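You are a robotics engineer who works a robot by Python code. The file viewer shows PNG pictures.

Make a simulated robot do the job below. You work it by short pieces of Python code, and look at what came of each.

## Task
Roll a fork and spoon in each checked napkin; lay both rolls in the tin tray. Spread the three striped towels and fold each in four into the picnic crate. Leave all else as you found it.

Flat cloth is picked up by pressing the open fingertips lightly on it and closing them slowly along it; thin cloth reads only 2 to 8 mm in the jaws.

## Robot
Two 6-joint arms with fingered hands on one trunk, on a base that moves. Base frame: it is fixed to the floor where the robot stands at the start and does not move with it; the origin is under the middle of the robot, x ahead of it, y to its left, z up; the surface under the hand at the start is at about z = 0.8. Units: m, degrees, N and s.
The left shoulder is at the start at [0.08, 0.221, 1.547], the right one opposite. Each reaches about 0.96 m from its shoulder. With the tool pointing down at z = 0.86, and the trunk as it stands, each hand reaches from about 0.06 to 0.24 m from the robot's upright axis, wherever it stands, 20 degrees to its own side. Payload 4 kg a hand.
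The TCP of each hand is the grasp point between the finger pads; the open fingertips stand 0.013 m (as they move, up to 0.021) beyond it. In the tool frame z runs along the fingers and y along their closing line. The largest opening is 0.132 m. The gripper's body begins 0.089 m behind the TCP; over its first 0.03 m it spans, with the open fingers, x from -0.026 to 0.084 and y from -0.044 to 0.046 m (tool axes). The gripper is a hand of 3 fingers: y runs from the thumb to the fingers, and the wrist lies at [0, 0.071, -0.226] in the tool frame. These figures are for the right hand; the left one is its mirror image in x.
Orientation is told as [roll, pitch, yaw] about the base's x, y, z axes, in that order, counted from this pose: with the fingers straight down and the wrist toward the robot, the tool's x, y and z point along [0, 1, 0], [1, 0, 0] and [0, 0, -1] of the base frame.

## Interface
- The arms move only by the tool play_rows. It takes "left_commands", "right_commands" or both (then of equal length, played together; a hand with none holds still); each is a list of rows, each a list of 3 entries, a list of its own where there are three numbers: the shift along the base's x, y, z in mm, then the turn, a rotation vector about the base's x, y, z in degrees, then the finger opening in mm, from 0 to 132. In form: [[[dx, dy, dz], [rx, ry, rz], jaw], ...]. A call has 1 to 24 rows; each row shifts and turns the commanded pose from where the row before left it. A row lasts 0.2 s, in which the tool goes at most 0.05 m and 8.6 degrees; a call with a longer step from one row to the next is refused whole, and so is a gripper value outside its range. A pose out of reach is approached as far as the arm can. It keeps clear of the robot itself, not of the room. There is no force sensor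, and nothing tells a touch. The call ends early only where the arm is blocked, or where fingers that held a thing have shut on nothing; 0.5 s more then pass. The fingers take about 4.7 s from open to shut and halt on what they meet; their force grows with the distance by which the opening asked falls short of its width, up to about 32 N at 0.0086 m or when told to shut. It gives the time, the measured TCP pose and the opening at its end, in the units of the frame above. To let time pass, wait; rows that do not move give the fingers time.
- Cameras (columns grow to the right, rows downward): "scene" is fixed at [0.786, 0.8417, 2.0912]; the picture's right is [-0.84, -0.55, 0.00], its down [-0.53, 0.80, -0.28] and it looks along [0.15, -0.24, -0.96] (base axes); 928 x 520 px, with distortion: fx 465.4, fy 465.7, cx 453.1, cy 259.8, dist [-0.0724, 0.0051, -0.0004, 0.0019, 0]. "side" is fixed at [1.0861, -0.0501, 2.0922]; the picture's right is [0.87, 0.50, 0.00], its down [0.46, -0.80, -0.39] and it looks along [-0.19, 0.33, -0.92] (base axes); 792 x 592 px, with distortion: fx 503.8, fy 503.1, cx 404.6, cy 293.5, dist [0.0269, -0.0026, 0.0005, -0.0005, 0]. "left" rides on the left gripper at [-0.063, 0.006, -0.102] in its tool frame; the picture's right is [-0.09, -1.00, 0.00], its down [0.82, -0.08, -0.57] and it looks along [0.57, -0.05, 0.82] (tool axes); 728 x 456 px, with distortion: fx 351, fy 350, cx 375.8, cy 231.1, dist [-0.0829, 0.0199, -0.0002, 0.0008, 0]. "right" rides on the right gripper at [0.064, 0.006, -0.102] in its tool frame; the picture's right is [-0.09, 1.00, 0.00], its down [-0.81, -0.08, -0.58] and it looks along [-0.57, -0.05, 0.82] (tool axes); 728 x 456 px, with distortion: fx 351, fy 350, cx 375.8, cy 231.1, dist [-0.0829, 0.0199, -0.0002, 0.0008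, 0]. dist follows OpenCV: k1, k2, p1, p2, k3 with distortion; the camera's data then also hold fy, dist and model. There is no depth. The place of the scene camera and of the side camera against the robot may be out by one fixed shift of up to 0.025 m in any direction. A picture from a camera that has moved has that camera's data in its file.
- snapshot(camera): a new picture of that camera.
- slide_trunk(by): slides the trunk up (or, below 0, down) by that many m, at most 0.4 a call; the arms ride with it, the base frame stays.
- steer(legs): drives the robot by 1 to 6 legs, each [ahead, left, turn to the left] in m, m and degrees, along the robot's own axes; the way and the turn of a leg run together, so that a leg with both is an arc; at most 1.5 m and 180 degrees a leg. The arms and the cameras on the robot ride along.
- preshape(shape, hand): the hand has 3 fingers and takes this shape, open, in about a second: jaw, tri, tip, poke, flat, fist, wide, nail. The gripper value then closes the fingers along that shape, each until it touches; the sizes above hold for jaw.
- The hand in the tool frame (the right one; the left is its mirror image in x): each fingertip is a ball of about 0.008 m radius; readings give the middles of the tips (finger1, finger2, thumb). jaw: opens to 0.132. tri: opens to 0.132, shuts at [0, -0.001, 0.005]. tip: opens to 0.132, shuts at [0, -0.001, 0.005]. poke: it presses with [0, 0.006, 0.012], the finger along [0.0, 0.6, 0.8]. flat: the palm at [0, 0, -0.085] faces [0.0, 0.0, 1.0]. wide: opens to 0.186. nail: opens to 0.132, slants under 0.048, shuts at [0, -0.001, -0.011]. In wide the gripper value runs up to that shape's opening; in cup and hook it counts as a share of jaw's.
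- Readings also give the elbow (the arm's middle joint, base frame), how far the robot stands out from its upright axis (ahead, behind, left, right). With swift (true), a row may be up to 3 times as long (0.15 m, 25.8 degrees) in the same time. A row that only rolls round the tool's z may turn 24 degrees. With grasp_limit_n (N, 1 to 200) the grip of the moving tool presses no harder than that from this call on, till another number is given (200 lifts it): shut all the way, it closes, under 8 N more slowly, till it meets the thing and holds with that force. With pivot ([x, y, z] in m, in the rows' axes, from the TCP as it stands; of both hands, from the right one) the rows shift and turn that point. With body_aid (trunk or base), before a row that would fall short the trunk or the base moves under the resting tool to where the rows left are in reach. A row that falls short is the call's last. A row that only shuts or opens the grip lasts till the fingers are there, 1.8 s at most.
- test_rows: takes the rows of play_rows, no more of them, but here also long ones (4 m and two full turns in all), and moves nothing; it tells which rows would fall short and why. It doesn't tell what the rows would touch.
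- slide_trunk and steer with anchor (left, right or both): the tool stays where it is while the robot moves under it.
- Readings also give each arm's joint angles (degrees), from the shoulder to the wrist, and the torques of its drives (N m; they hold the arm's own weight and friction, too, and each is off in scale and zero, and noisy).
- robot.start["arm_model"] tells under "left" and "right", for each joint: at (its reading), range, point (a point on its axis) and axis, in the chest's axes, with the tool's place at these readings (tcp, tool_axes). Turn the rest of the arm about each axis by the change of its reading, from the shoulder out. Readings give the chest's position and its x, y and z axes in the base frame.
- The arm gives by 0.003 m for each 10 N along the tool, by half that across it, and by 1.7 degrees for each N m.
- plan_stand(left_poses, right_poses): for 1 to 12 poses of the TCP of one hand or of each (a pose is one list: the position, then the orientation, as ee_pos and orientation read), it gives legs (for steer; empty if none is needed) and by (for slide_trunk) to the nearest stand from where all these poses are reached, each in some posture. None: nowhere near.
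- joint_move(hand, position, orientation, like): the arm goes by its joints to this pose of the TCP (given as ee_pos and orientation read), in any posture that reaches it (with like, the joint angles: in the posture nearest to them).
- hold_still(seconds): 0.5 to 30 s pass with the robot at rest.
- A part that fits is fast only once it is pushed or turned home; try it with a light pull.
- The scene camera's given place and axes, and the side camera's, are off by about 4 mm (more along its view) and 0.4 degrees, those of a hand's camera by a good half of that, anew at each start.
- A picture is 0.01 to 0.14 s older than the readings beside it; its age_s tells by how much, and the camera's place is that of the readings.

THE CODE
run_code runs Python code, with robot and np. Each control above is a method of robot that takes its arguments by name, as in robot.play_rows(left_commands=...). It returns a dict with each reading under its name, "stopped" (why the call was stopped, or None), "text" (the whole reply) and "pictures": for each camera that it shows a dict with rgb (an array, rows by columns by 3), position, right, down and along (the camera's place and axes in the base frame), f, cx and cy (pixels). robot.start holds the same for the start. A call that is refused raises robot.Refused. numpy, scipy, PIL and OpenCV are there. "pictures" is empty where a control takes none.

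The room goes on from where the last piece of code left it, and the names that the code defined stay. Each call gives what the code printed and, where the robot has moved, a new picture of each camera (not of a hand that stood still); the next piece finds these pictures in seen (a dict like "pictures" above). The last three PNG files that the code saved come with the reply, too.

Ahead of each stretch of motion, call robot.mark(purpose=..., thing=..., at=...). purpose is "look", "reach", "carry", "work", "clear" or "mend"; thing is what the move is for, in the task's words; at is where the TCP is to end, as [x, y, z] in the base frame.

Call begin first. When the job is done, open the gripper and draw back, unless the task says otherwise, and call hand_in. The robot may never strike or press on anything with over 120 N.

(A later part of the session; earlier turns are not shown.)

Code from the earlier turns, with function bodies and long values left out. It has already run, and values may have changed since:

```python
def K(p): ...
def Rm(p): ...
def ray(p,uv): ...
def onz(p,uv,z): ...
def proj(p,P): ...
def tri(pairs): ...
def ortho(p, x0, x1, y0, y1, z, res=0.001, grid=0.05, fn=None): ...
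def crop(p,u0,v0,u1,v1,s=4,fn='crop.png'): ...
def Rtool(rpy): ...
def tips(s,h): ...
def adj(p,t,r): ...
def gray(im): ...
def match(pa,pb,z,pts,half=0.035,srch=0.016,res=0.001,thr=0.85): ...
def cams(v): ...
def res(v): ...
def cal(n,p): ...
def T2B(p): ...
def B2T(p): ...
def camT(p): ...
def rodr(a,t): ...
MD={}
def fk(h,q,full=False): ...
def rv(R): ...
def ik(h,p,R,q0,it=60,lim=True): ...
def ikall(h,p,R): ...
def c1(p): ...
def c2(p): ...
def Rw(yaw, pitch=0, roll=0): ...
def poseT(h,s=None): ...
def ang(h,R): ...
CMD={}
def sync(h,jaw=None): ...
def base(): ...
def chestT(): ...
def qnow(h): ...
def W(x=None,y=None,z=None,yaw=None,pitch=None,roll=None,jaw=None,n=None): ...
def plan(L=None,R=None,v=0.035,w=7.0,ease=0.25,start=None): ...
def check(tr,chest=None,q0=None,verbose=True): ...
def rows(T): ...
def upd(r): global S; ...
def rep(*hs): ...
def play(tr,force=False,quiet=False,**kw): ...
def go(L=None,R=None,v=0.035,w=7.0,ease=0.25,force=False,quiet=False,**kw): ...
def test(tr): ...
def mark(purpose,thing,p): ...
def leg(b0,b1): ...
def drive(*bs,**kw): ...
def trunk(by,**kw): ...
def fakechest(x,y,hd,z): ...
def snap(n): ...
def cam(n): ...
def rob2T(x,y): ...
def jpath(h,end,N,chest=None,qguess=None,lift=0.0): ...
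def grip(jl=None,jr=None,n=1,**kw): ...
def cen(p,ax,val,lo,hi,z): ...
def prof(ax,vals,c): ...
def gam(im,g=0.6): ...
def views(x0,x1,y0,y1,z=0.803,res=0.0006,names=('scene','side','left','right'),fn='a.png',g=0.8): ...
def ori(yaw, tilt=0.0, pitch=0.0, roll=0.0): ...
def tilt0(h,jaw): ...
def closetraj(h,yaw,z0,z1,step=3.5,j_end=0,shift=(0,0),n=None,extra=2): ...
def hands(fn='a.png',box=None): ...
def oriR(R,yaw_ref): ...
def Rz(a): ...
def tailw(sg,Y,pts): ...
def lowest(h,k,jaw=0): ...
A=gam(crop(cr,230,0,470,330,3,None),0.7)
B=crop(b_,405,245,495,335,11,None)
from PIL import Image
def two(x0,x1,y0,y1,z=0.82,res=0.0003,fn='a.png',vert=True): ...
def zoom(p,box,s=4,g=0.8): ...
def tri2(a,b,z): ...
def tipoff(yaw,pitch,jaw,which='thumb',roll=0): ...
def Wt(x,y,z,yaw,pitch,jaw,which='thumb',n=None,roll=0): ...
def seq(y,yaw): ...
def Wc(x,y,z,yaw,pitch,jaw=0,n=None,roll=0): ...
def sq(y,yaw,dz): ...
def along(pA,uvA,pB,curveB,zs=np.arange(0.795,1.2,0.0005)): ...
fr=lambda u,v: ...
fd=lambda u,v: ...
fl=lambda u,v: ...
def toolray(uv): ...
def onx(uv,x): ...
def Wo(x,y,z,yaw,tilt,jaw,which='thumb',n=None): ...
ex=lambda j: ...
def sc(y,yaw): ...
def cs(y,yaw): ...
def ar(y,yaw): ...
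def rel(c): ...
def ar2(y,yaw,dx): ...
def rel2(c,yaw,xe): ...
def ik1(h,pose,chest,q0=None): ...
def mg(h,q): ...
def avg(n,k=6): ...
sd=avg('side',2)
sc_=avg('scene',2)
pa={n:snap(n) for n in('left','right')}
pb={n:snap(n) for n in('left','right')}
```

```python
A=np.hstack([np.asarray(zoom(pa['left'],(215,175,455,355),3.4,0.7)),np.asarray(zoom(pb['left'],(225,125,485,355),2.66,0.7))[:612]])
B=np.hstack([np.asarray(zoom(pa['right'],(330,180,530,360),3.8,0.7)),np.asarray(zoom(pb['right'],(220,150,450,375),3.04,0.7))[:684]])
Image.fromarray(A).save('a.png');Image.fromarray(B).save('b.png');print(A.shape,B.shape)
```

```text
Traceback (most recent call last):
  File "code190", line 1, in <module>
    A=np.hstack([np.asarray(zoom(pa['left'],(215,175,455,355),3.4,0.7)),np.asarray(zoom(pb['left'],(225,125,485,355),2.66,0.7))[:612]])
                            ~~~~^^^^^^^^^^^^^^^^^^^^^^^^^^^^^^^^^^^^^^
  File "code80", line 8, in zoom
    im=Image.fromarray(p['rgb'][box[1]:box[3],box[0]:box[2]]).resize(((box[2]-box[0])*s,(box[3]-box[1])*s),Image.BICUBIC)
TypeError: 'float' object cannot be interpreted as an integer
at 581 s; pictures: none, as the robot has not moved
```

```python
A=np.hstack([np.asarray(zoom(pa['left'],(215,150,455,380),3,0.7)),np.asarray(zoom(pb['left'],(225,125,485,355),3,0.7))])
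B=np.hstack([np.asarray(zoom(pa['right'],(330,160,530,385),3,0.7)),np.asarray(zoom(pb['right'],(220,150,450,375),3,0.7))])
Image.fromarray(A).save('a.png');Image.fromarray(B).save('b.png');print(A.shape,B.shape)
```

```text
(690, 1500, 3) (675, 1290, 3)
at 581 s; pictures: a.png, b.png
```

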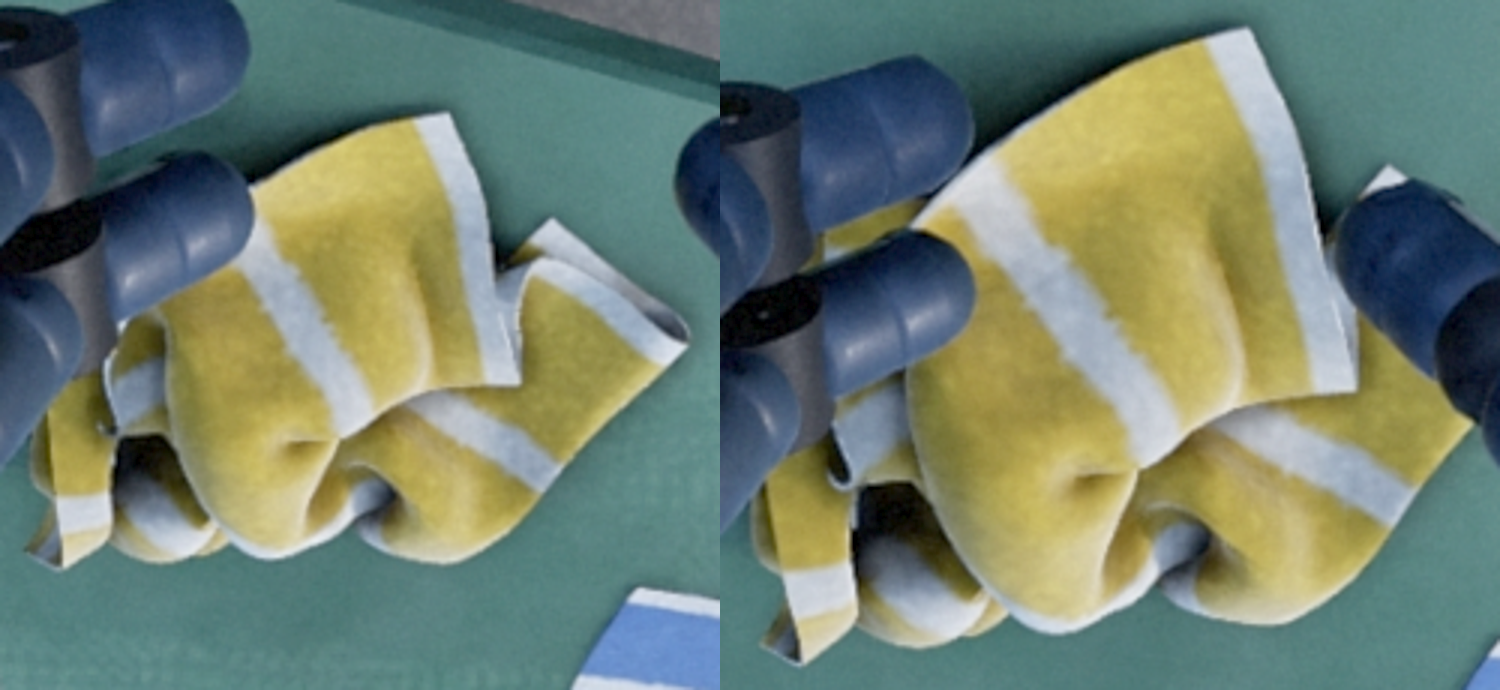

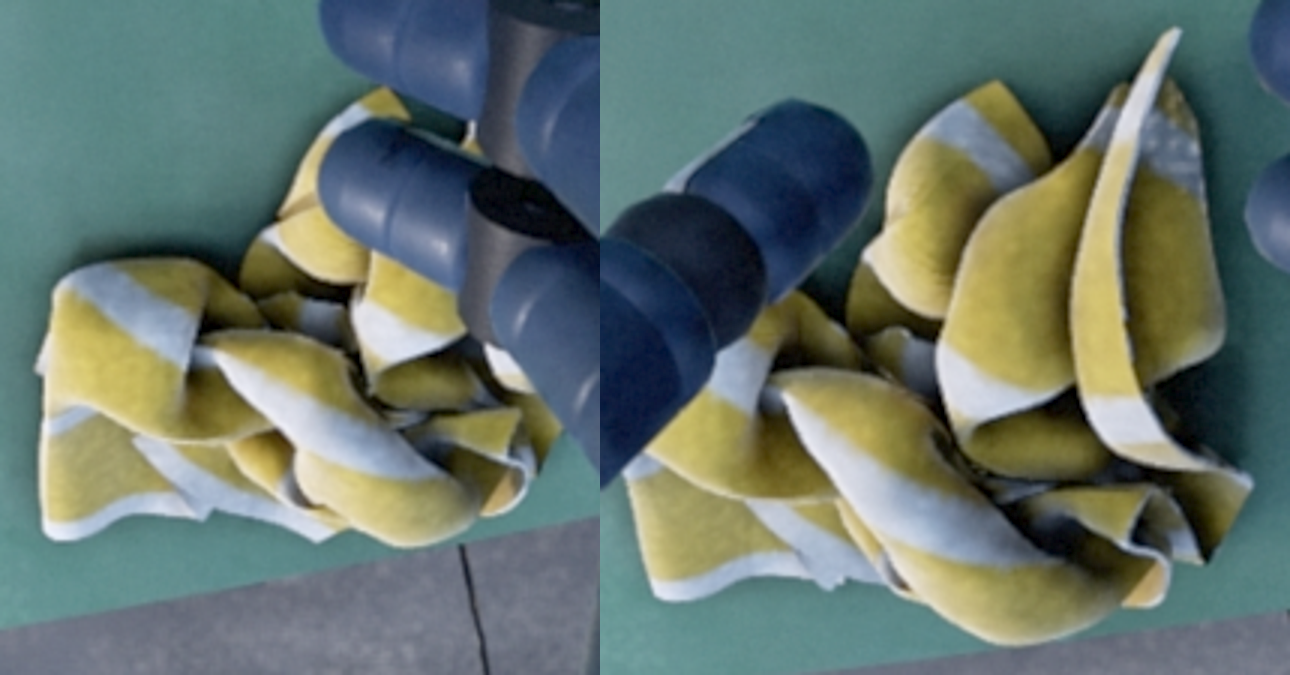

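```python
print('C3',tri([(pb['right'],(411.7,160)),(pb['left'],(251.7,345.7)),(pa['left'],(235,339.3))]))
print('C2',tri([(pb['left'],(401.7,134.3)),(pa['left'],(364.3,187.7)),(pa['right'],(436,340.7))]))
print('C2 long edge at 2nd stripe',tri([(pb['left'],(225+(998-720)/3,125+150/3)),(pa['left'],(215+255/3,150+188/3))]))
print('short edge fold',tri([(pb['left'],(225+(1355-720)/3,125+390/3)),(pa['left'],(215+518/3,150+383/3))]))
# top edge near C3: both borders of the first stripe
print('edge s1a',tri([(pb['right'],(220+(1158-600)/3,150+85/3)),(pb['left'],(225+(793-720)/3,125+620/3))]))
print('edge s1b',tri([(pb['right'],(220+(1138-600)/3,150+140/3)),(pb['left'],(225+(785-720)/3,125+572/3))]))
print('inner s1b',tri([(pb['right'],(220+(1112-600)/3,150+140/3)),(pb['left'],(225+(853-720)/3,125+565/3))]))
Image.fromarray(np.vstack([np.hstack([gam(ortho(p,0.65,0.74,1.20,1.33,z,0.00025,0.01),0.7) for p in (pb['right'],pb['left'],sc_)]) for z in (0.805,0.835)])).save('a.png')
Image.fromarray(gam(ortho(pb['left'],0.69,0.84,1.32,1.45,0.806,0.0002,0.01),0.7)).save('b.png')
```

```text
C3 (array([0.68170962, 1.21486409, 0.82369134]), [0.007257837849695267, 0.0027041131803978782, 0.004556247336180855])
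C2 (array([0.77420671, 1.42180103, 0.80166907]), [0.0008870002691990259, 0.0006433125288464996, 0.0015296465448690825])
C2 long edge at 2nd stripe (array([0.72596312, 1.38867668, 0.81225109]), [0.0008403564576793743, 0.0008403564576794551])
short edge fold (array([0.82220359, 1.33494564, 0.80600619]), [5.378052488869789e-05, 5.378052488923001e-05])
edge s1a (array([0.68085266, 1.22913166, 0.8195671 ]), [0.0006523147331744446, 0.0006523147331744378])
edge s1b (array([0.68280717, 1.24457809, 0.81549509]), [0.004427087908595914, 0.0044270879085958875])
inner s1b (array([0.69487163, 1.24537376, 0.80933914]), [0.001656515111204666, 0.0016565151112048456])
at 581 s; pictures: a.png, b.png
```

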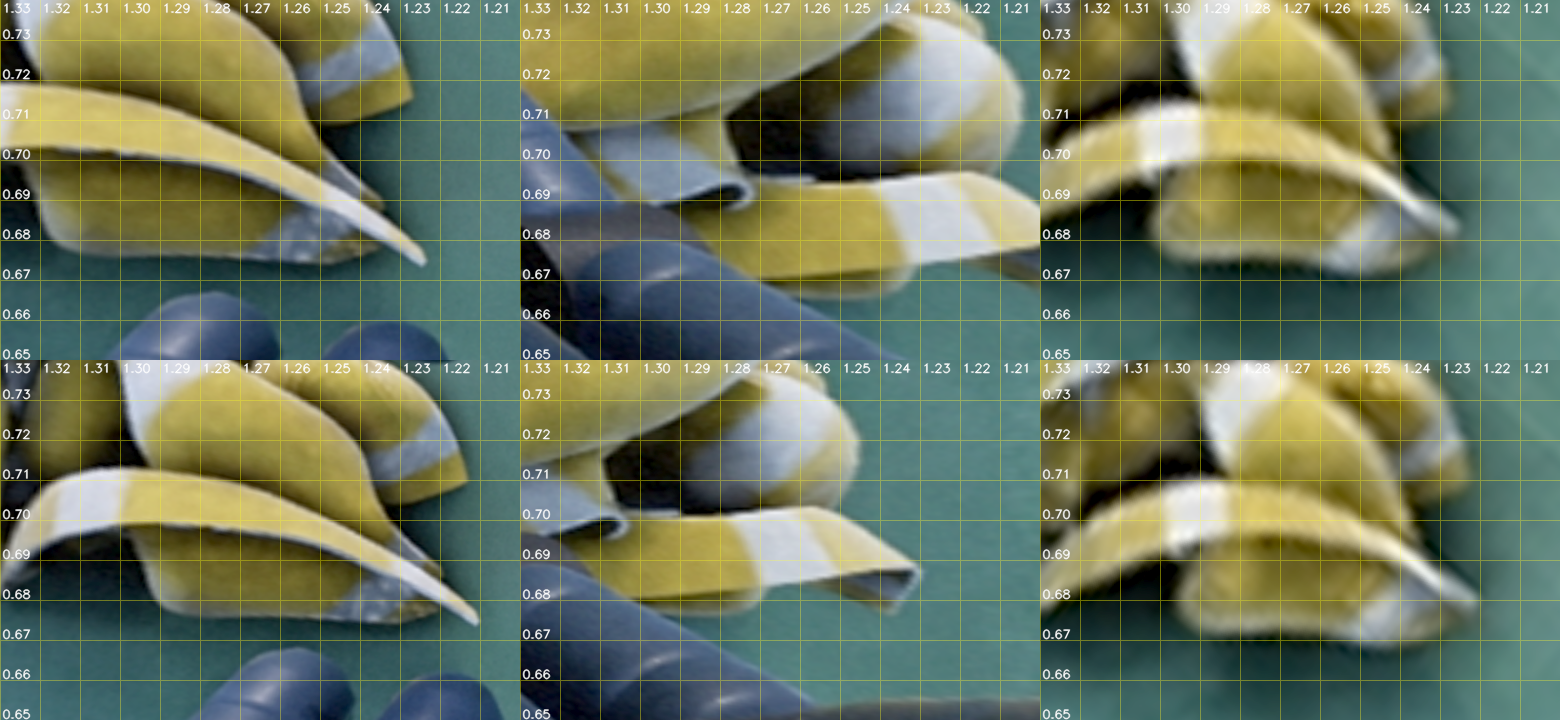

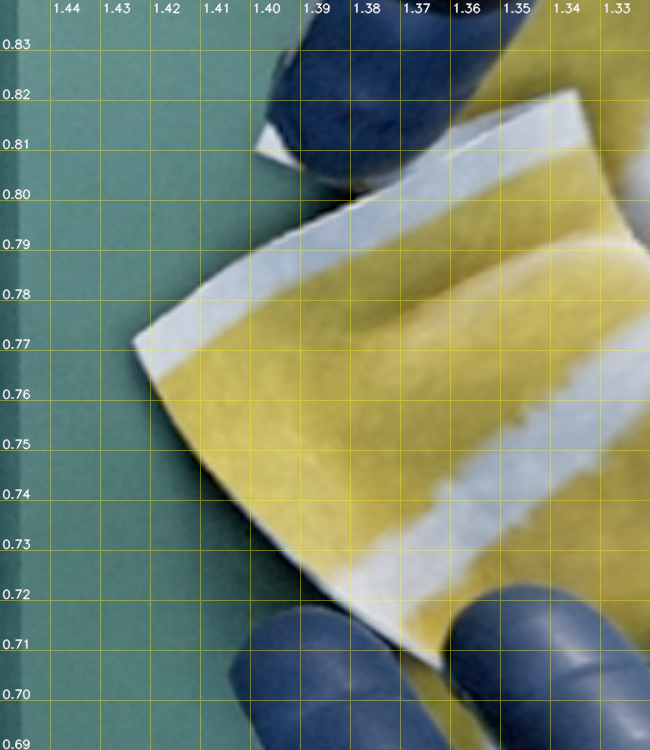

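```python
cL=np.array([0.758,1.3935])
oL=ori(-147,tilt0('left',30))
L=[W(0.757,1.405,0.875,-157,0,0,34),W(cL[0],cL[1],0.84,jaw=30,**oL),W(cL[0],cL[1],0.8105,jaw=30,n=5,**oL)]
R=[W(0.687,1.215,0.875,161,0,5,28),W(0.6855,1.231,0.85,153,0,8,22),W(0.6855,1.232,0.8215,153,0,8,22,n=5)]
go(L,R)
rep()
hands('b.png')
```

```text
left 11 rows err 0.0001 margin [82.0, 71.0, 34.0, 132.0, 32.0, 13.0] maxstep 9.0 end [-25.0, 8.0, 92.0, -32.0, -80.0, -122.0]
right 11 rows err 0.0001 margin [84.0, 60.0, 23.0, 140.0, 32.0, 15.0] maxstep 8.0 end [-23.0, -6.0, 110.0, -24.0, -76.0, -127.0]
arm gap (axes) 0.149
left T [0.7582, 1.3954, 0.8146] [-146.9, 1.2, -0.9] err mm [0.2, 1.9, 4.1] grip 0.0304 tips [[-0.0121, 0.0226, 0.0047], [0.012, 0.0225, 0.0047], [0.0002, -0.023, 0.0038]] q [-25.0, 7.0, 94.0, -32.0, -80.0, -122.0] tau [-0.2, 7.94, 0.54, 3.84, 0.71, 0.43, 0.31]
right T [0.6849, 1.2335, 0.8224] [153.3, -0.1, 7.8] err mm [-0.6, 1.5, 0.9] grip 0.0207 tips [[0.012, 0.0188, 0.005], [-0.0119, 0.0189, 0.0065], [0.0004, -0.0196, 0.0033]] q [-24.0, -7.0, 111.0, -24.0, -76.0, -127.0] tau [-0.79, 1.37, 0.82, 8.92, -0.25, 0.5, -0.25]
base [0.2371, 1.3198, 0.0] chest z 1.38 t 583.3
at 583 s; pictures: scene, right, left, side, b.png
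```

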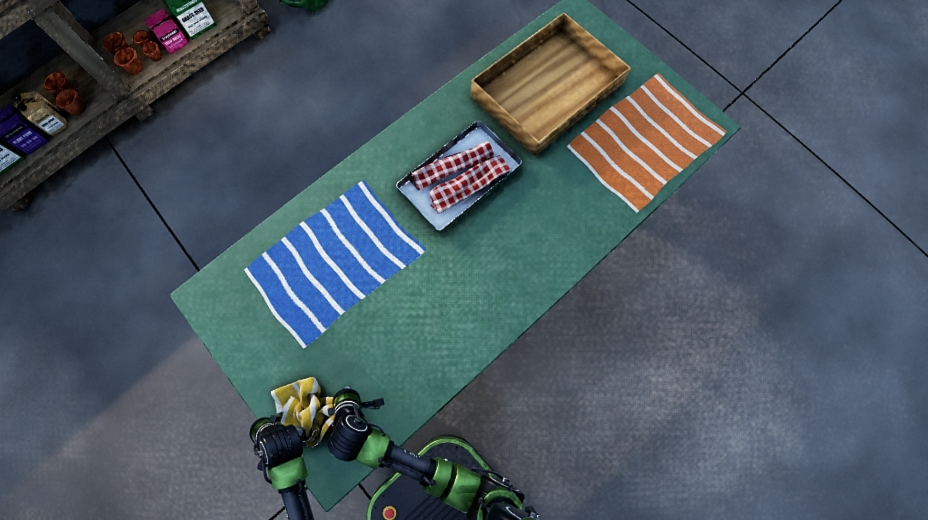

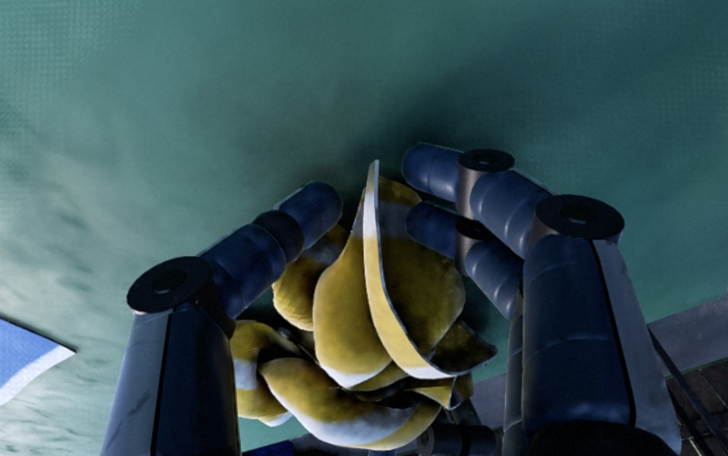

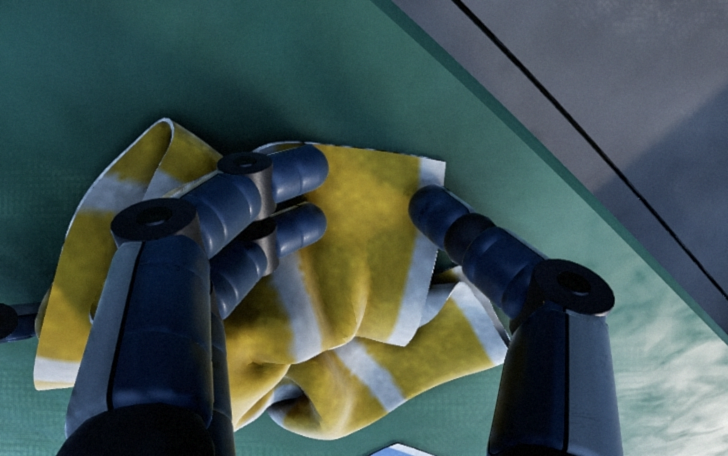

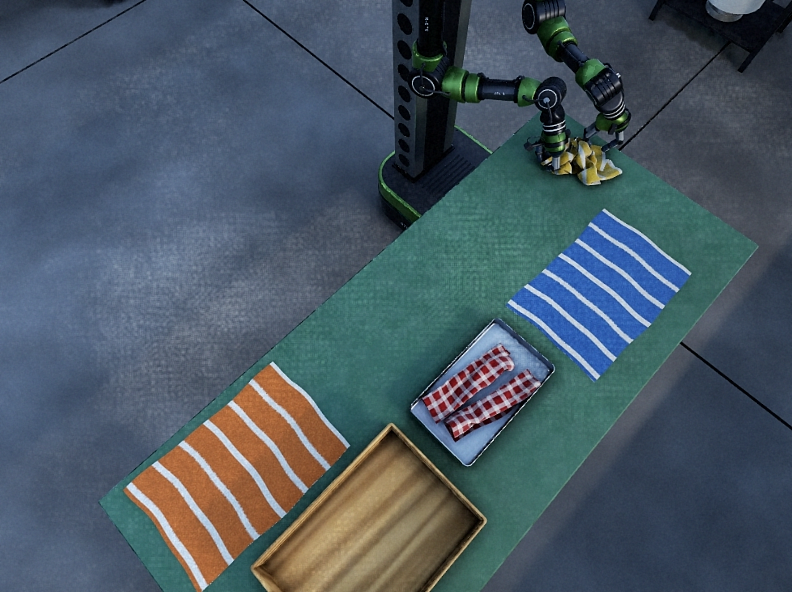

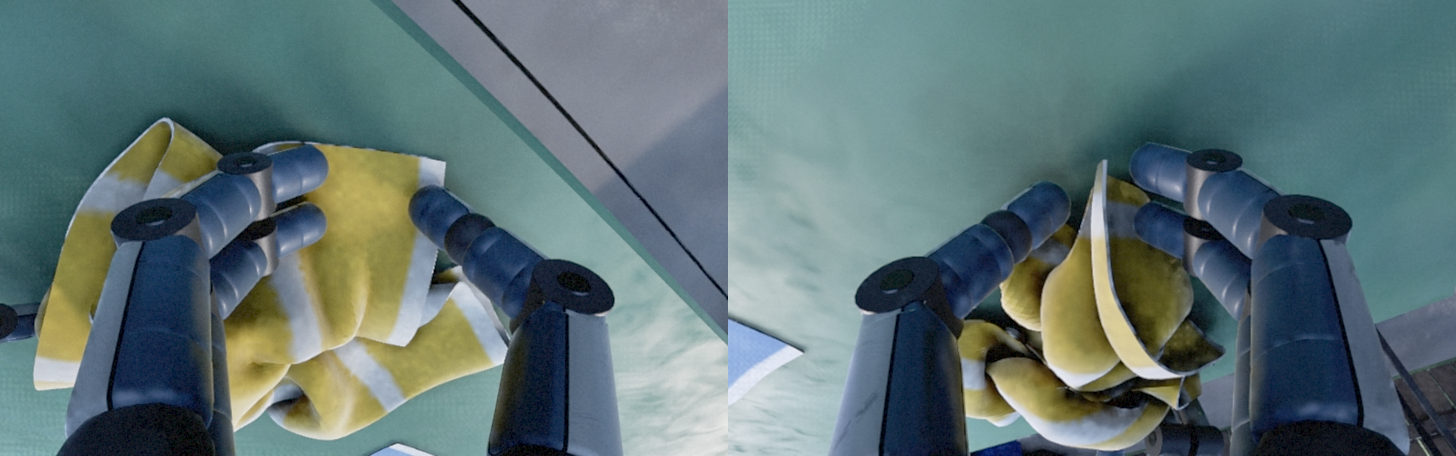

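```python
tl=closetraj('left',-147,0.8105,0.8115)
tr_=np.repeat(CMD['right'][None],len(tl),0);tr_[:,6]=np.maximum(0,np.linspace(22,-8,len(tl)))
play({'left':tl,'right':tr_},quiet=True,grasp_limit_n=13)
rep()
mark('work','yellow towel',[0.72,1.49,1.16])
go([W(z=0.822,n=2),W(0.752,1.40,0.86,-147,0,0,n=3)],[W(z=0.83,n=2),W(0.686,1.228,0.868,153,0,8,n=3)],quiet=True)
rep()
hands('b.png')
```

```text
left T [0.7575, 1.3953, 0.8121] [-146.8, 3.2, -2.0] err mm [-0.5, 1.8, 0.6] grip 0.0082 tips [[-0.0118, 0.0068, 0.0029], [0.0119, 0.0068, 0.0034], [0.0006, -0.0055, 0.0011]] q [-24.0, 8.0, 93.0, -30.0, -81.0, -124.0] tau [0.85, 9.86, 0.0, 5.05, -0.26, 0.2, 0.17]
right T [0.6853, 1.2333, 0.8224] [153.3, -0.1, 7.8] err mm [-0.2, 1.3, 0.9] grip 0.0062 tips [[0.0126, 0.0074, 0.0037], [-0.0114, 0.0074, 0.003], [0.0005, -0.0052, 0.0019]] q [-24.0, -7.0, 111.0, -24.0, -76.0, -127.0] tau [-0.95, 0.36, 1.45, 9.79, -0.04, 0.33, -0.36]
base [0.2371, 1.3197, 0.0] chest z 1.3799 t 586.2
left T [0.7512, 1.4013, 0.8597] [-147.0, -0.1, -0.1] err mm [-0.8, 1.3, -0.3] grip 0.0078 tips [[-0.0118, 0.0068, 0.0029], [0.0119, 0.0068, 0.0034], [0.0006, -0.0055, 0.0011]] q [-25.0, 6.0, 102.0, -33.0, -86.0, -126.0] tau [1.21, 10.24, 0.26, 6.34, -0.37, 0.42, 0.1]
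right T [0.6861, 1.2295, 0.8689] [153.3, -0.1, 7.8] err mm [0.1, 1.5, 0.9] grip 0.0059 tips [[0.0121, 0.0061, 0.0027], [-0.0114, 0.0074, 0.003], [0.0005, -0.0052, 0.0019]] q [-23.0, -5.0, 118.0, -24.0, -83.0, -131.0] tau [0.02, 1.99, 0.4, 10.06, -0.19, 0.3, -0.4]
base [0.2371, 1.3197, 0.0] chest z 1.3799 t 588.2
at 588 s; pictures: scene, right, left, side, b.png
```

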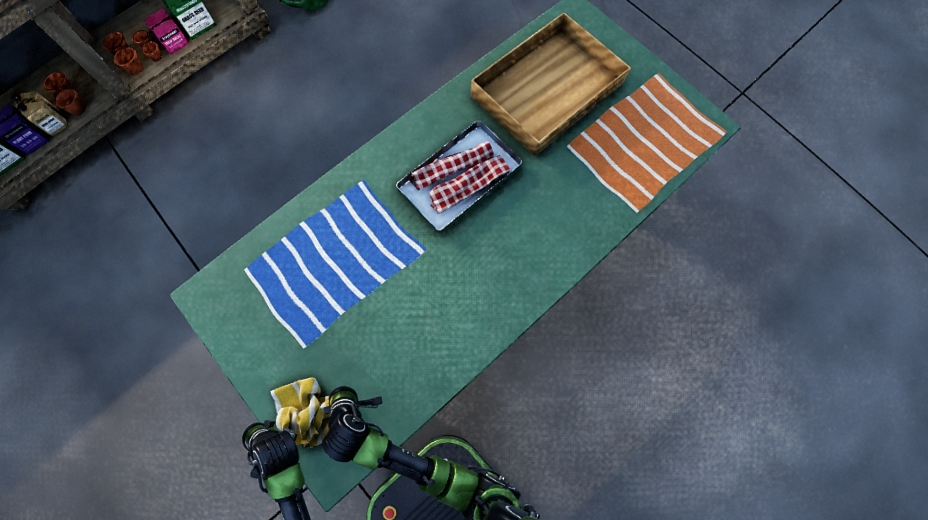

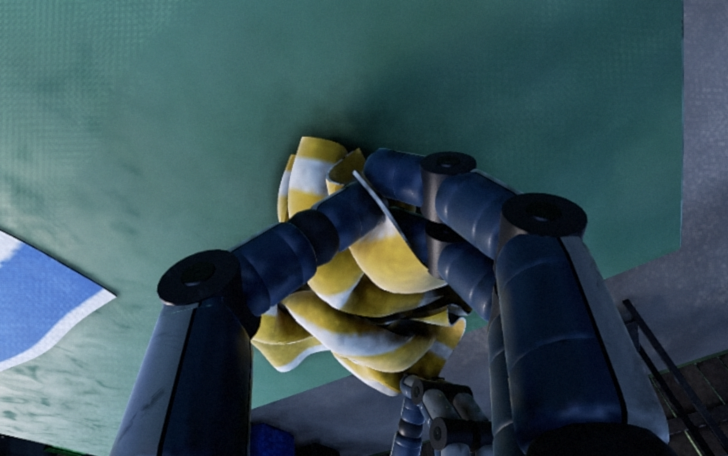

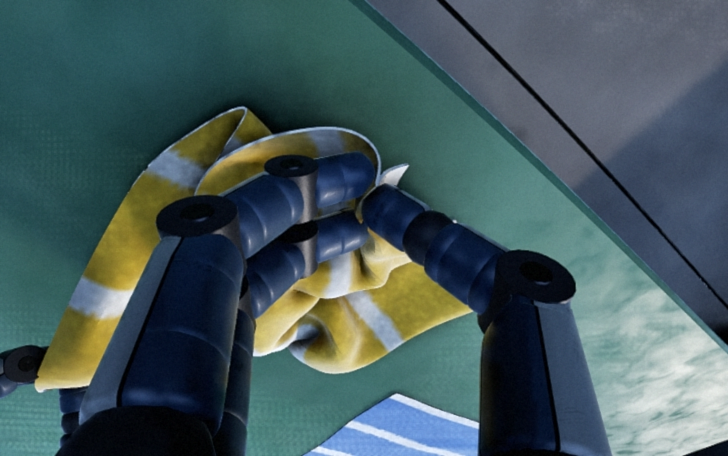

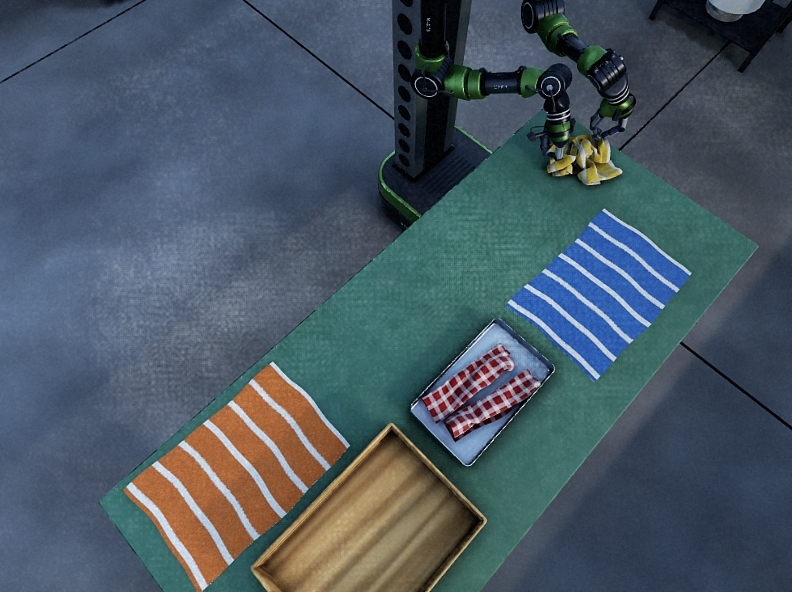

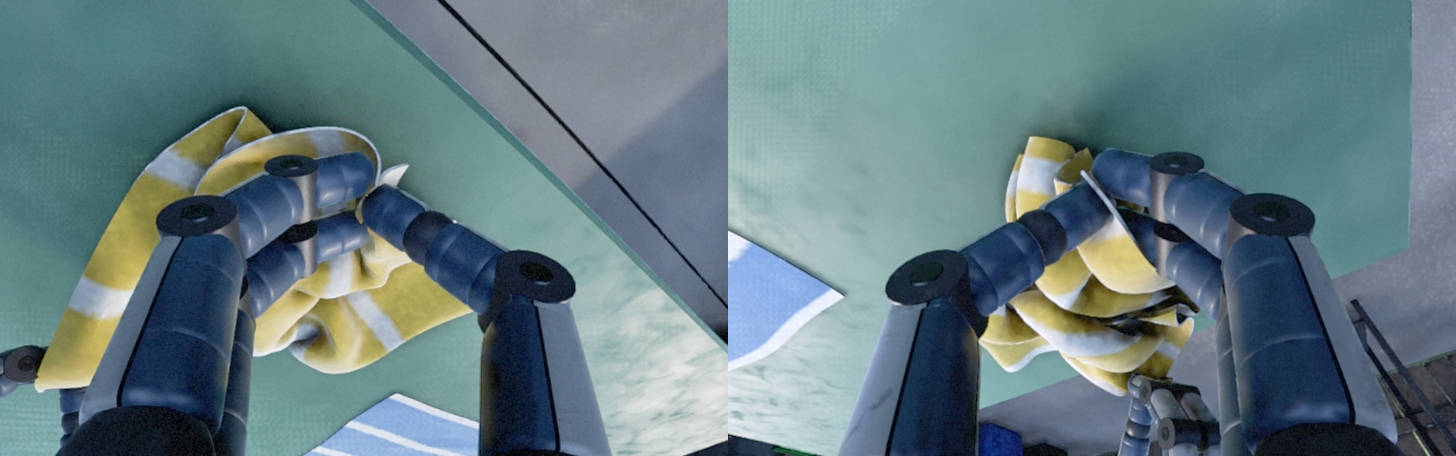

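```python
trunk(0.16)
for h in CMD: CMD[h][6]=0
go([W(0.745,1.42,1.08,-143,-10,0),W(0.73,1.435,1.15,-140,-22,0)],[W(0.705,1.16,1.085,156,-10,4),W(0.73,1.09,1.15,158,-22,0)],v=0.03)
rep()
sd=snap('side');sc_=snap('scene')
Image.fromarray(np.hstack([np.asarray(zoom(sc_,(170,280,470,520),3,0.7)),np.asarray(zoom(sd,(480,10,720,250),3,0.7))])).save('a.png')
```

```text
left 8 rows err 0.0000 margin [79.0, 64.0, 18.0, 118.0, 28.0, 46.0] maxstep 4.0 end [-28.0, -2.0, 129.0, -46.0, -87.0, -121.0]
right 8 rows err 0.0000 margin [84.0, 56.0, 11.0, 140.0, 32.0, 18.0] maxstep 3.0 end [-4.0, -10.0, 136.0, -19.0, -68.0, -154.0]
arm gap (axes) 0.149
left T [0.7301, 1.4351, 1.1506] [-139.9, -21.9, 0.2] err mm [0.1, 0.1, 0.6] grip 0.0078 tips [[-0.0118, 0.0068, 0.0029], [0.0119, 0.0068, 0.0034], [0.0006, -0.0055, 0.0011]] q [-28.0, -2.0, 130.0, -46.0, -87.0, -121.0] tau [1.34, 7.77, 0.36, 5.27, -0.46, 0.73, 0.14]
right T [0.7295, 1.0904, 1.151] [157.4, -21.8, -0.0] err mm [-0.5, 0.4, 1.0] grip 0.0059 tips [[0.0121, 0.0061, 0.0027], [-0.0114, 0.0074, 0.003], [0.0005, -0.0052, 0.0019]] q [-4.0, -10.0, 137.0, -19.0, -68.0, -153.0] tau [-0.93, -0.67, 1.36, 9.2, -0.21, 0.63, -0.23]
base [0.2371, 1.3197, 0.0] chest z 1.5395 t 594.3
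at 596 s; pictures: scene, right, left, side, a.png
```

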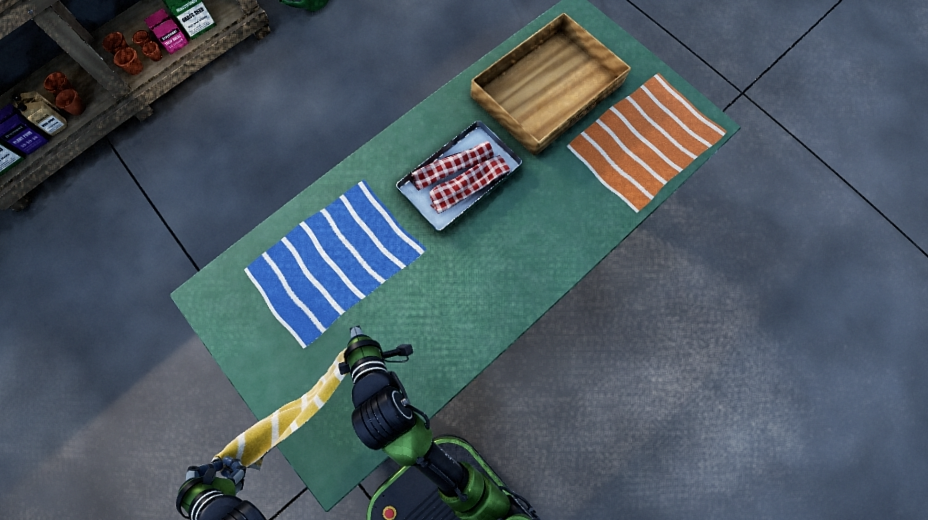

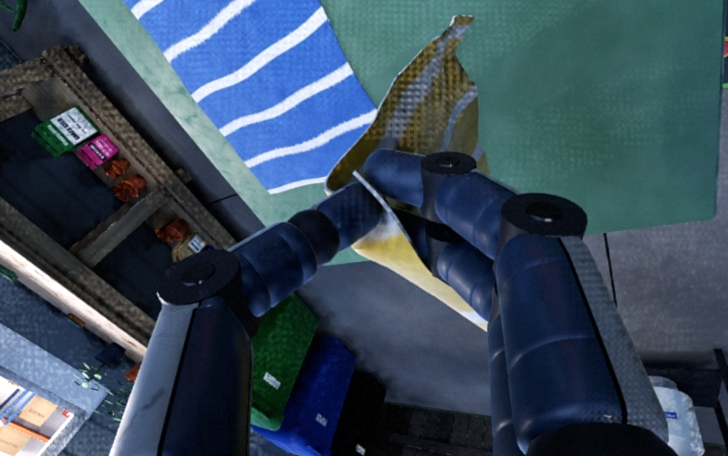

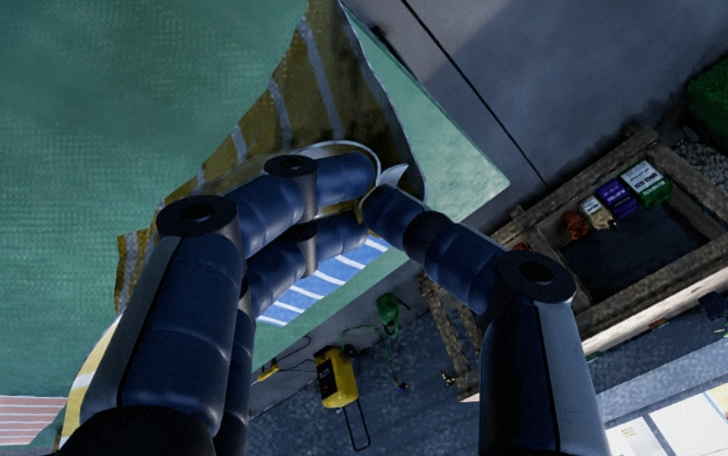

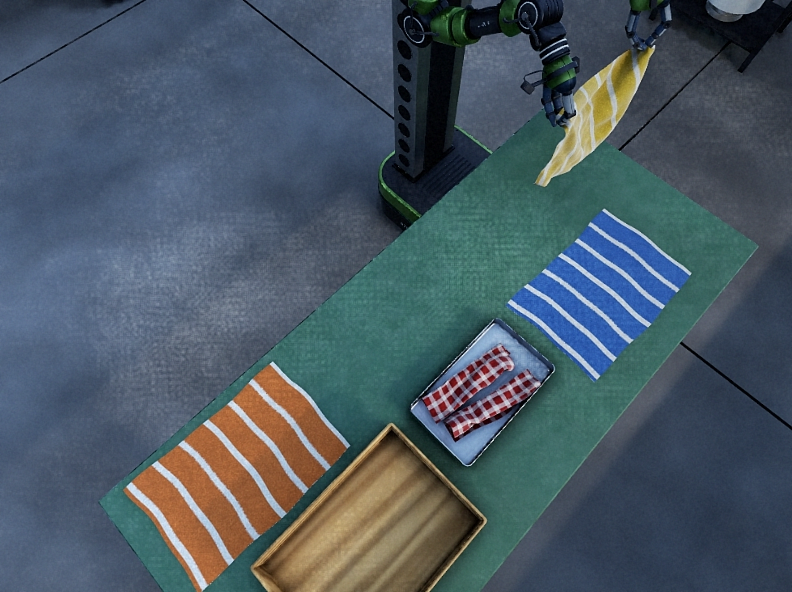

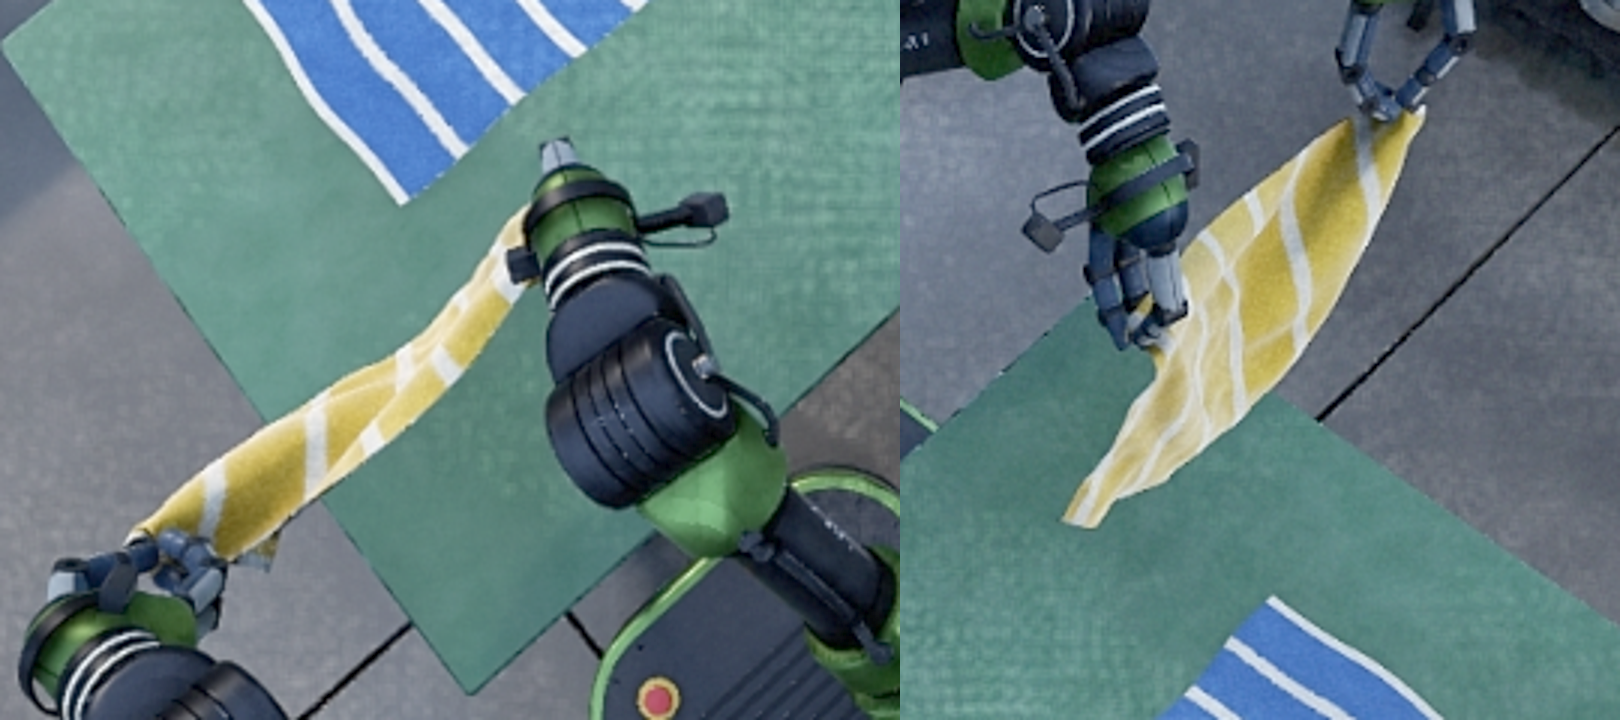

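```python
drive((0.195,1.075,0))
for h in CMD: CMD[h][6]=0
go([W(0.875,1.215,1.145,-138,-28,0)],[W(0.875,0.836,1.145,160,-28,0)],v=0.035)
rep()
sd=snap('side');sc_=snap('scene')
Image.fromarray(np.hstack([np.asarray(zoom(sc_,(170,180,470,420),3,0.7)),np.asarray(zoom(sd,(480,110,720,350),3,0.7))])).save('a.png')
```

```text
left 7 rows err 0.0000 margin [79.0, 64.0, 18.0, 118.0, 28.0, 50.0] maxstep 5.0 end [-16.0, 18.0, 100.0, -42.0, -69.0, -118.0]
right 7 rows err 0.0000 margin [103.0, 57.0, 11.0, 145.0, 46.0, 18.0] maxstep 5.0 end [-1.0, 13.0, 106.0, -17.0, -54.0, -154.0]
arm gap (axes) 0.272
left T [0.8744, 1.2141, 1.145] [-138.1, -28.0, -0.1] err mm [-0.6, -0.9, 0.0] grip 0.007 tips [[-0.0118, 0.0068, 0.0029], [0.0119, 0.0068, 0.0034], [0.0006, -0.0055, 0.0011]] q [-16.0, 17.0, 102.0, -42.0, -70.0, -118.0] tau [2.44, 13.48, -0.15, 6.34, -0.75, 0.8, 0.18]
right T [0.8742, 0.8357, 1.1446] [160.0, -28.0, -0.0] err mm [-0.8, -0.3, -0.4] grip 0.0059 tips [[0.0121, 0.0061, 0.0027], [-0.0114, 0.0074, 0.003], [0.0005, -0.0052, 0.0019]] q [-1.0, 12.0, 107.0, -17.0, -54.0, -154.0] tau [-0.33, 4.71, 1.37, 9.92, -0.41, 0.86, -0.29]
base [0.1942, 1.0749, 0.3] chest z 1.5395 t 600.7
at 602 s; pictures: scene, right, left, side, a.png
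```

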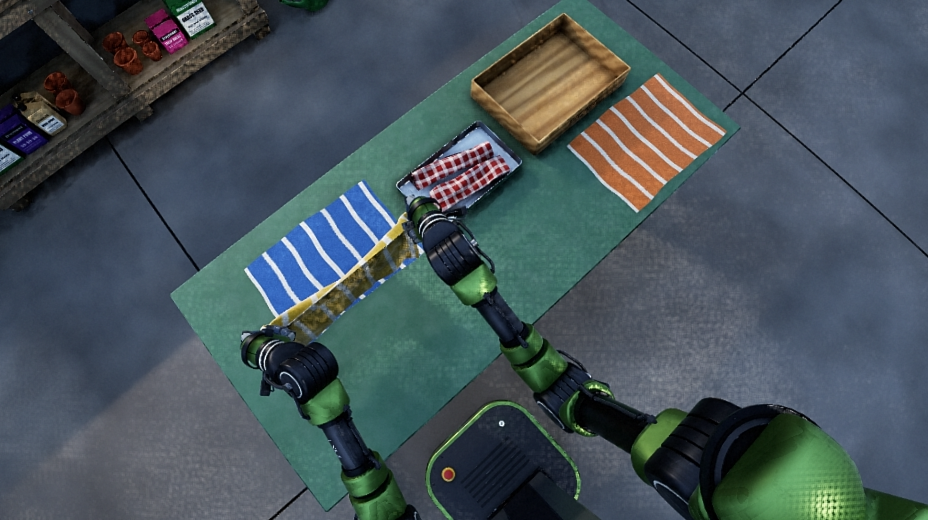

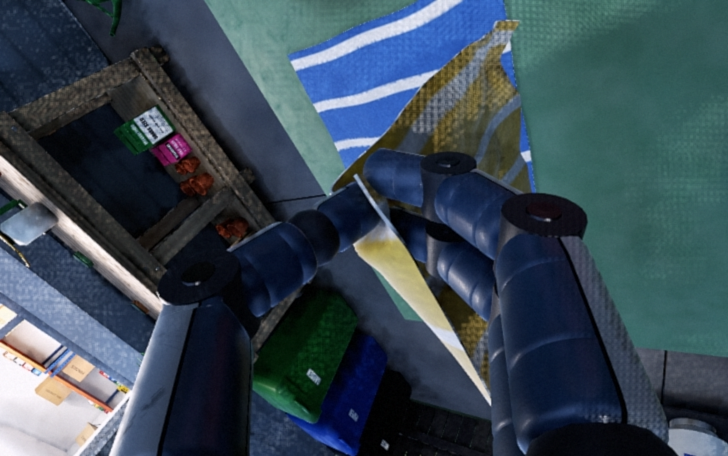

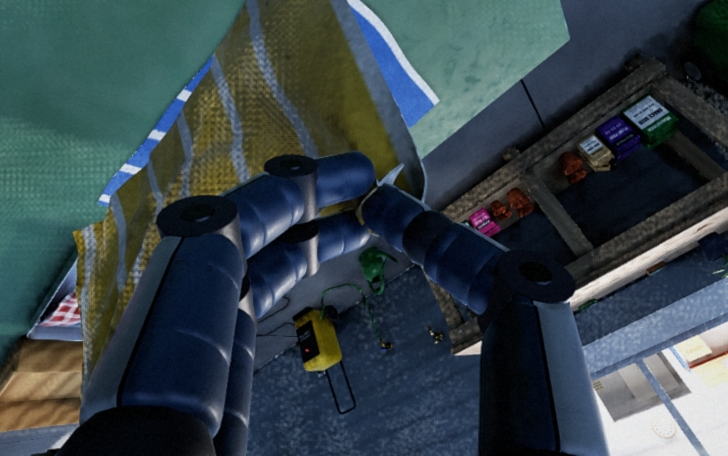

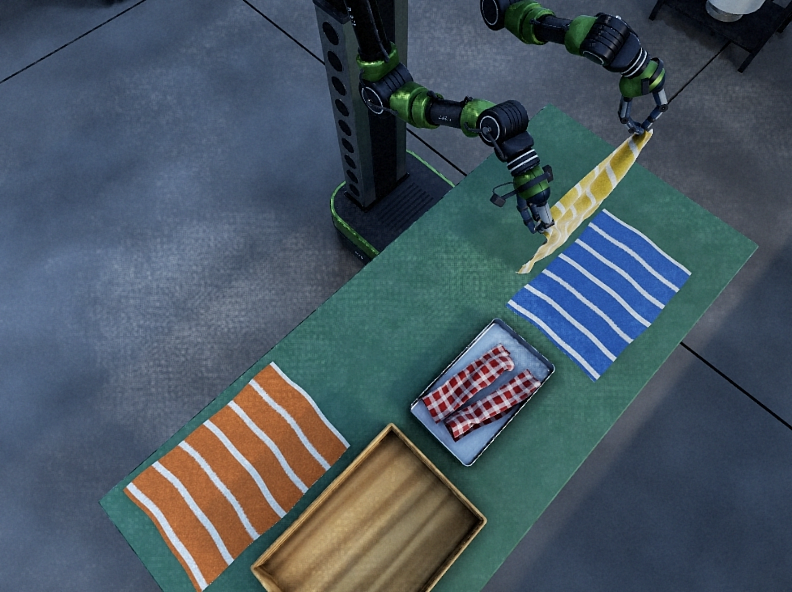

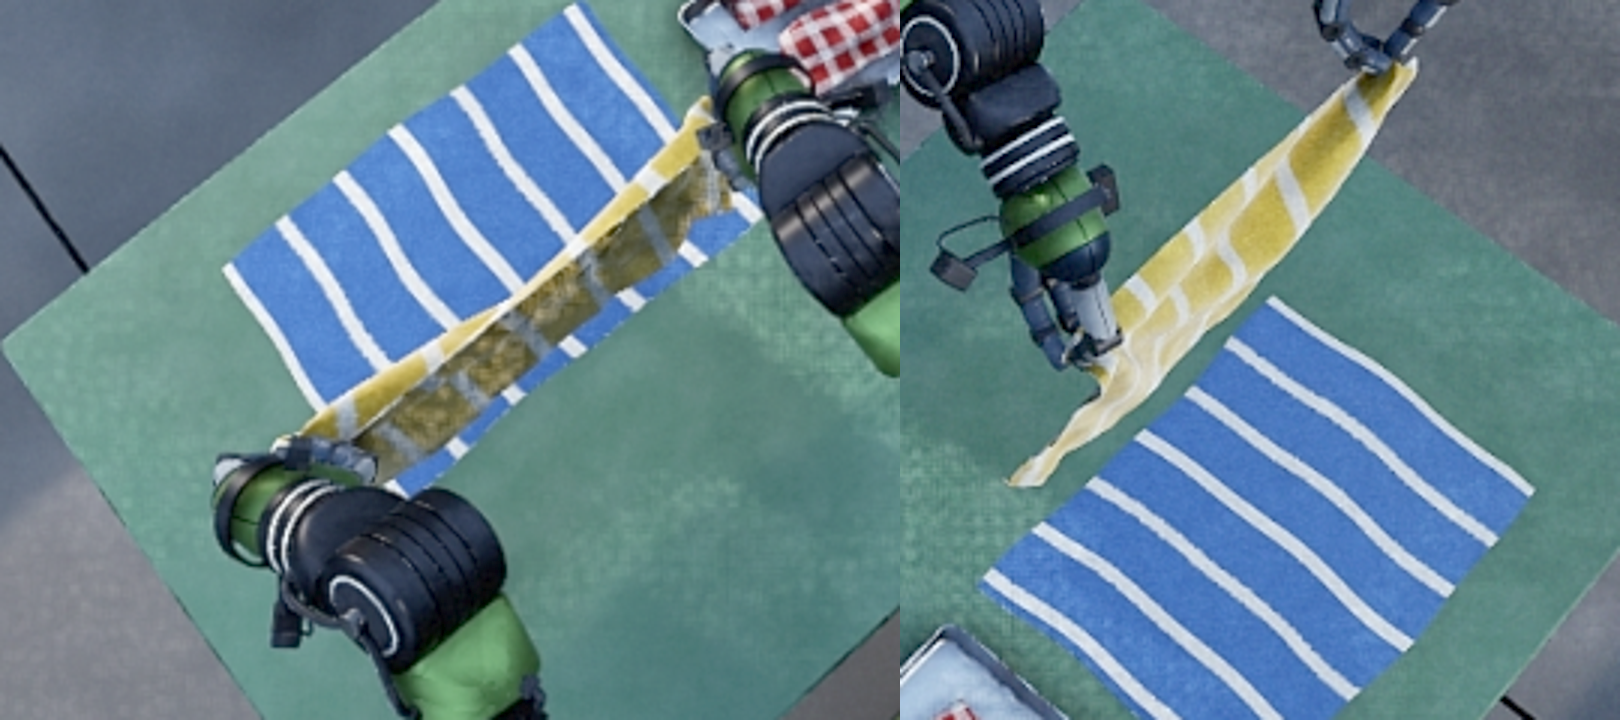

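```python
def lowz(yaw,pitch,roll,jaw):
    # lowest ball/knuckle centre relative to the TCP
    g=jaw/2000+0.008;R_=Rw(yaw,pitch,roll)
    P=[[s*0.012,g,0.005] for s in(1,-1)]+[[0,-g,0.004]]+[[s*0.012,g+0.016,-0.011] for s in(1,-1)]+[[0,-g-0.016,-0.012]]
    return (np.array(P)@R_.T)[:,2].min()
zl=0.8125-lowz(-140,-38,0,0);zr=0.8125-lowz(166,-45,0,0);print(zl,zr)
P=[(0.868,1.125,-29),(0.845,1.088,-30),(0.77,1.025,-33),(0.68,0.955,-37),(0.61,0.88,-42)]
L=[W(x,1.219,z,-139,max(p,-38),0) for x,z,p in P]+[W(0.578,1.219,zl+0.012,-140,-38,0),W(0.572,1.219,zl,-140,-38,0,n=2)]
R=[W(x,0.832,z,161+i,p,0) for i,(x,z,p) in enumerate(P)]+[W(0.574,0.832,zr+0.012,166,-45,0),W(0.568,0.832,zr,166,-45,0,n=2)]
go(L,R,v=0.028)
rep()
two(0.50,0.95,0.75,1.33,0.804,0.0008,'a.png',False)
```

```text
0.8249619210013669 0.8235771307631338
left 21 rows err 0.0001 margin [62.0, 43.0, 42.0, 80.0, 46.0, 54.0] maxstep 6.0 end [-45.0, -22.0, 81.0, -84.0, -65.0, -39.0]
right 21 rows err 0.0137 margin [106.0, 36.0, 38.0, 0.0, 61.0, 18.0] maxstep 33.0 end [1.0, -28.0, 76.0, -164.0, -37.0, -0.0]
arm gap (axes) 0.308
Traceback (most recent call last):
  File "code197", line 10, in <module>
    go(L,R,v=0.028)
    ~~^^^^^^^^^^^^^
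  File "code9", line 95, in go
    def go(L=None,R=None,v=0.035,w=7.0,ease=0.25,force=False,quiet=False,**kw): return play(plan(L,R,v,w,ease),force,quiet,**kw)
                                                                                       ~~~~^^^^^^^^^^^^^^^^^^^^^^^^^^^^^^^^^^^^^
  File "code9", line 85, in play
    if not good and not force: raise RuntimeError('own IK check failed')
                               ^^^^^^^^^^^^^^^^^^^^^^^^^^^^^^^^^^^^^^^^^
RuntimeError: own IK check failed
at 602 s; pictures: none, as the robot has not moved
```

```python
for yr,pe,ro in ((150,-35,0),(140,-38,0),(155,-30,-12),(160,-38,-15),(160,-25,0),(150,-40,-10)):
    zr=0.8125-lowz(yr,pe,ro,0)
    R=[W(x,0.832,z,160+(yr-160)*(i+1)/5,max(p,pe),ro*(i+1)/5) for i,(x,z,p) in enumerate(P)]+[W(0.574,0.832,zr+0.012,yr,pe,ro),W(0.568,0.832,zr,yr,pe,ro,n=2)]
    print(yr,pe,ro);check(plan(None,R,v=0.028))
```

```text
150 -35 0
right 21 rows err 0.0001 margin [99.0, 36.0, 39.0, 49.0, 61.0, 18.0] maxstep 11.0 end [-8.0, -29.0, 86.0, -115.0, -29.0, -36.0]
140 -38 0
right 21 rows err 0.0000 margin [94.0, 37.0, 39.0, 59.0, 61.0, 18.0] maxstep 10.0 end [-13.0, -29.0, 85.0, -105.0, -39.0, -32.0]
155 -30 -12
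right 21 rows err 0.0000 margin [88.0, 38.0, 39.0, 63.0, 61.0, 18.0] maxstep 9.0 end [-19.0, -27.0, 85.0, -101.0, -39.0, -60.0]
160 -38 -15
right 21 rows err 0.0001 margin [86.0, 38.0, 40.0, 44.0, 61.0, 18.0] maxstep 12.0 end [-21.0, -27.0, 79.0, -120.0, -44.0, -46.0]
160 -25 0
right 21 rows err 0.0001 margin [105.0, 37.0, 37.0, 71.0, 60.0, 18.0] maxstep 17.0 end [-2.0, -29.0, 91.0, -93.0, -15.0, -70.0]
150 -40 -10
right 21 rows err 0.0000 margin [86.0, 38.0, 39.0, 49.0, 61.0, 18.0] maxstep 12.0 end [-21.0, -27.0, 79.0, -115.0, -47.0, -37.0]
at 602 s; pictures: none, as the robot has not moved
```

```python
yr,pe,ro=150,-35,-8
zr=0.8125-lowz(yr,pe,ro,0)
R=[W(x,0.8325,z,160+(yr-160)*(i+1)/5,max(p,pe),ro*(i+1)/5) for i,(x,z,p) in enumerate(P)]+[W(0.574,0.8325,zr+0.012,yr,pe,ro),W(0.568,0.8325,zr,yr,pe,ro,n=2)]
go(L,R,v=0.028)
rep()
two(0.50,0.95,0.75,1.33,0.804,0.0008,'a.png',False)
```

```text
left 21 rows err 0.0001 margin [62.0, 43.0, 42.0, 80.0, 46.0, 54.0] maxstep 6.0 end [-45.0, -22.0, 81.0, -84.0, -65.0, -39.0]
right 21 rows err 0.0000 margin [89.0, 38.0, 39.0, 56.0, 61.0, 18.0] maxstep 9.0 end [-18.0, -28.0, 84.0, -108.0, -41.0, -45.0]
arm gap (axes) 0.284
left T [0.5707, 1.2181, 0.8256] [-139.5, -38.2, 0.2] err mm [-1.3, -0.9, 0.6] grip 0.007 tips [[-0.0118, 0.0068, 0.0029], [0.0119, 0.0068, 0.0034], [0.0006, -0.0055, 0.0011]] q [-47.0, -22.0, 81.0, -83.0, -66.0, -38.0] tau [1.84, -0.75, 0.26, 4.15, -0.45, -0.83, 0.07]
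right T [0.567, 0.8323, 0.8231] [150.1, -35.1, -7.8] err mm [-1.0, -0.2, 0.1] grip 0.0062 tips [[0.0121, 0.0061, 0.0027], [-0.0125, 0.0075, 0.004], [0.0005, -0.0052, 0.0019]] q [-18.0, -28.0, 84.0, -109.0, -41.0, -44.0] tau [0.41, -5.86, 0.87, 7.78, -0.42, -0.39, -0.37]
base [0.1942, 1.0749, 0.3] chest z 1.5395 t 608.5
at 609 s; pictures: scene, right, left, side, a.png
```

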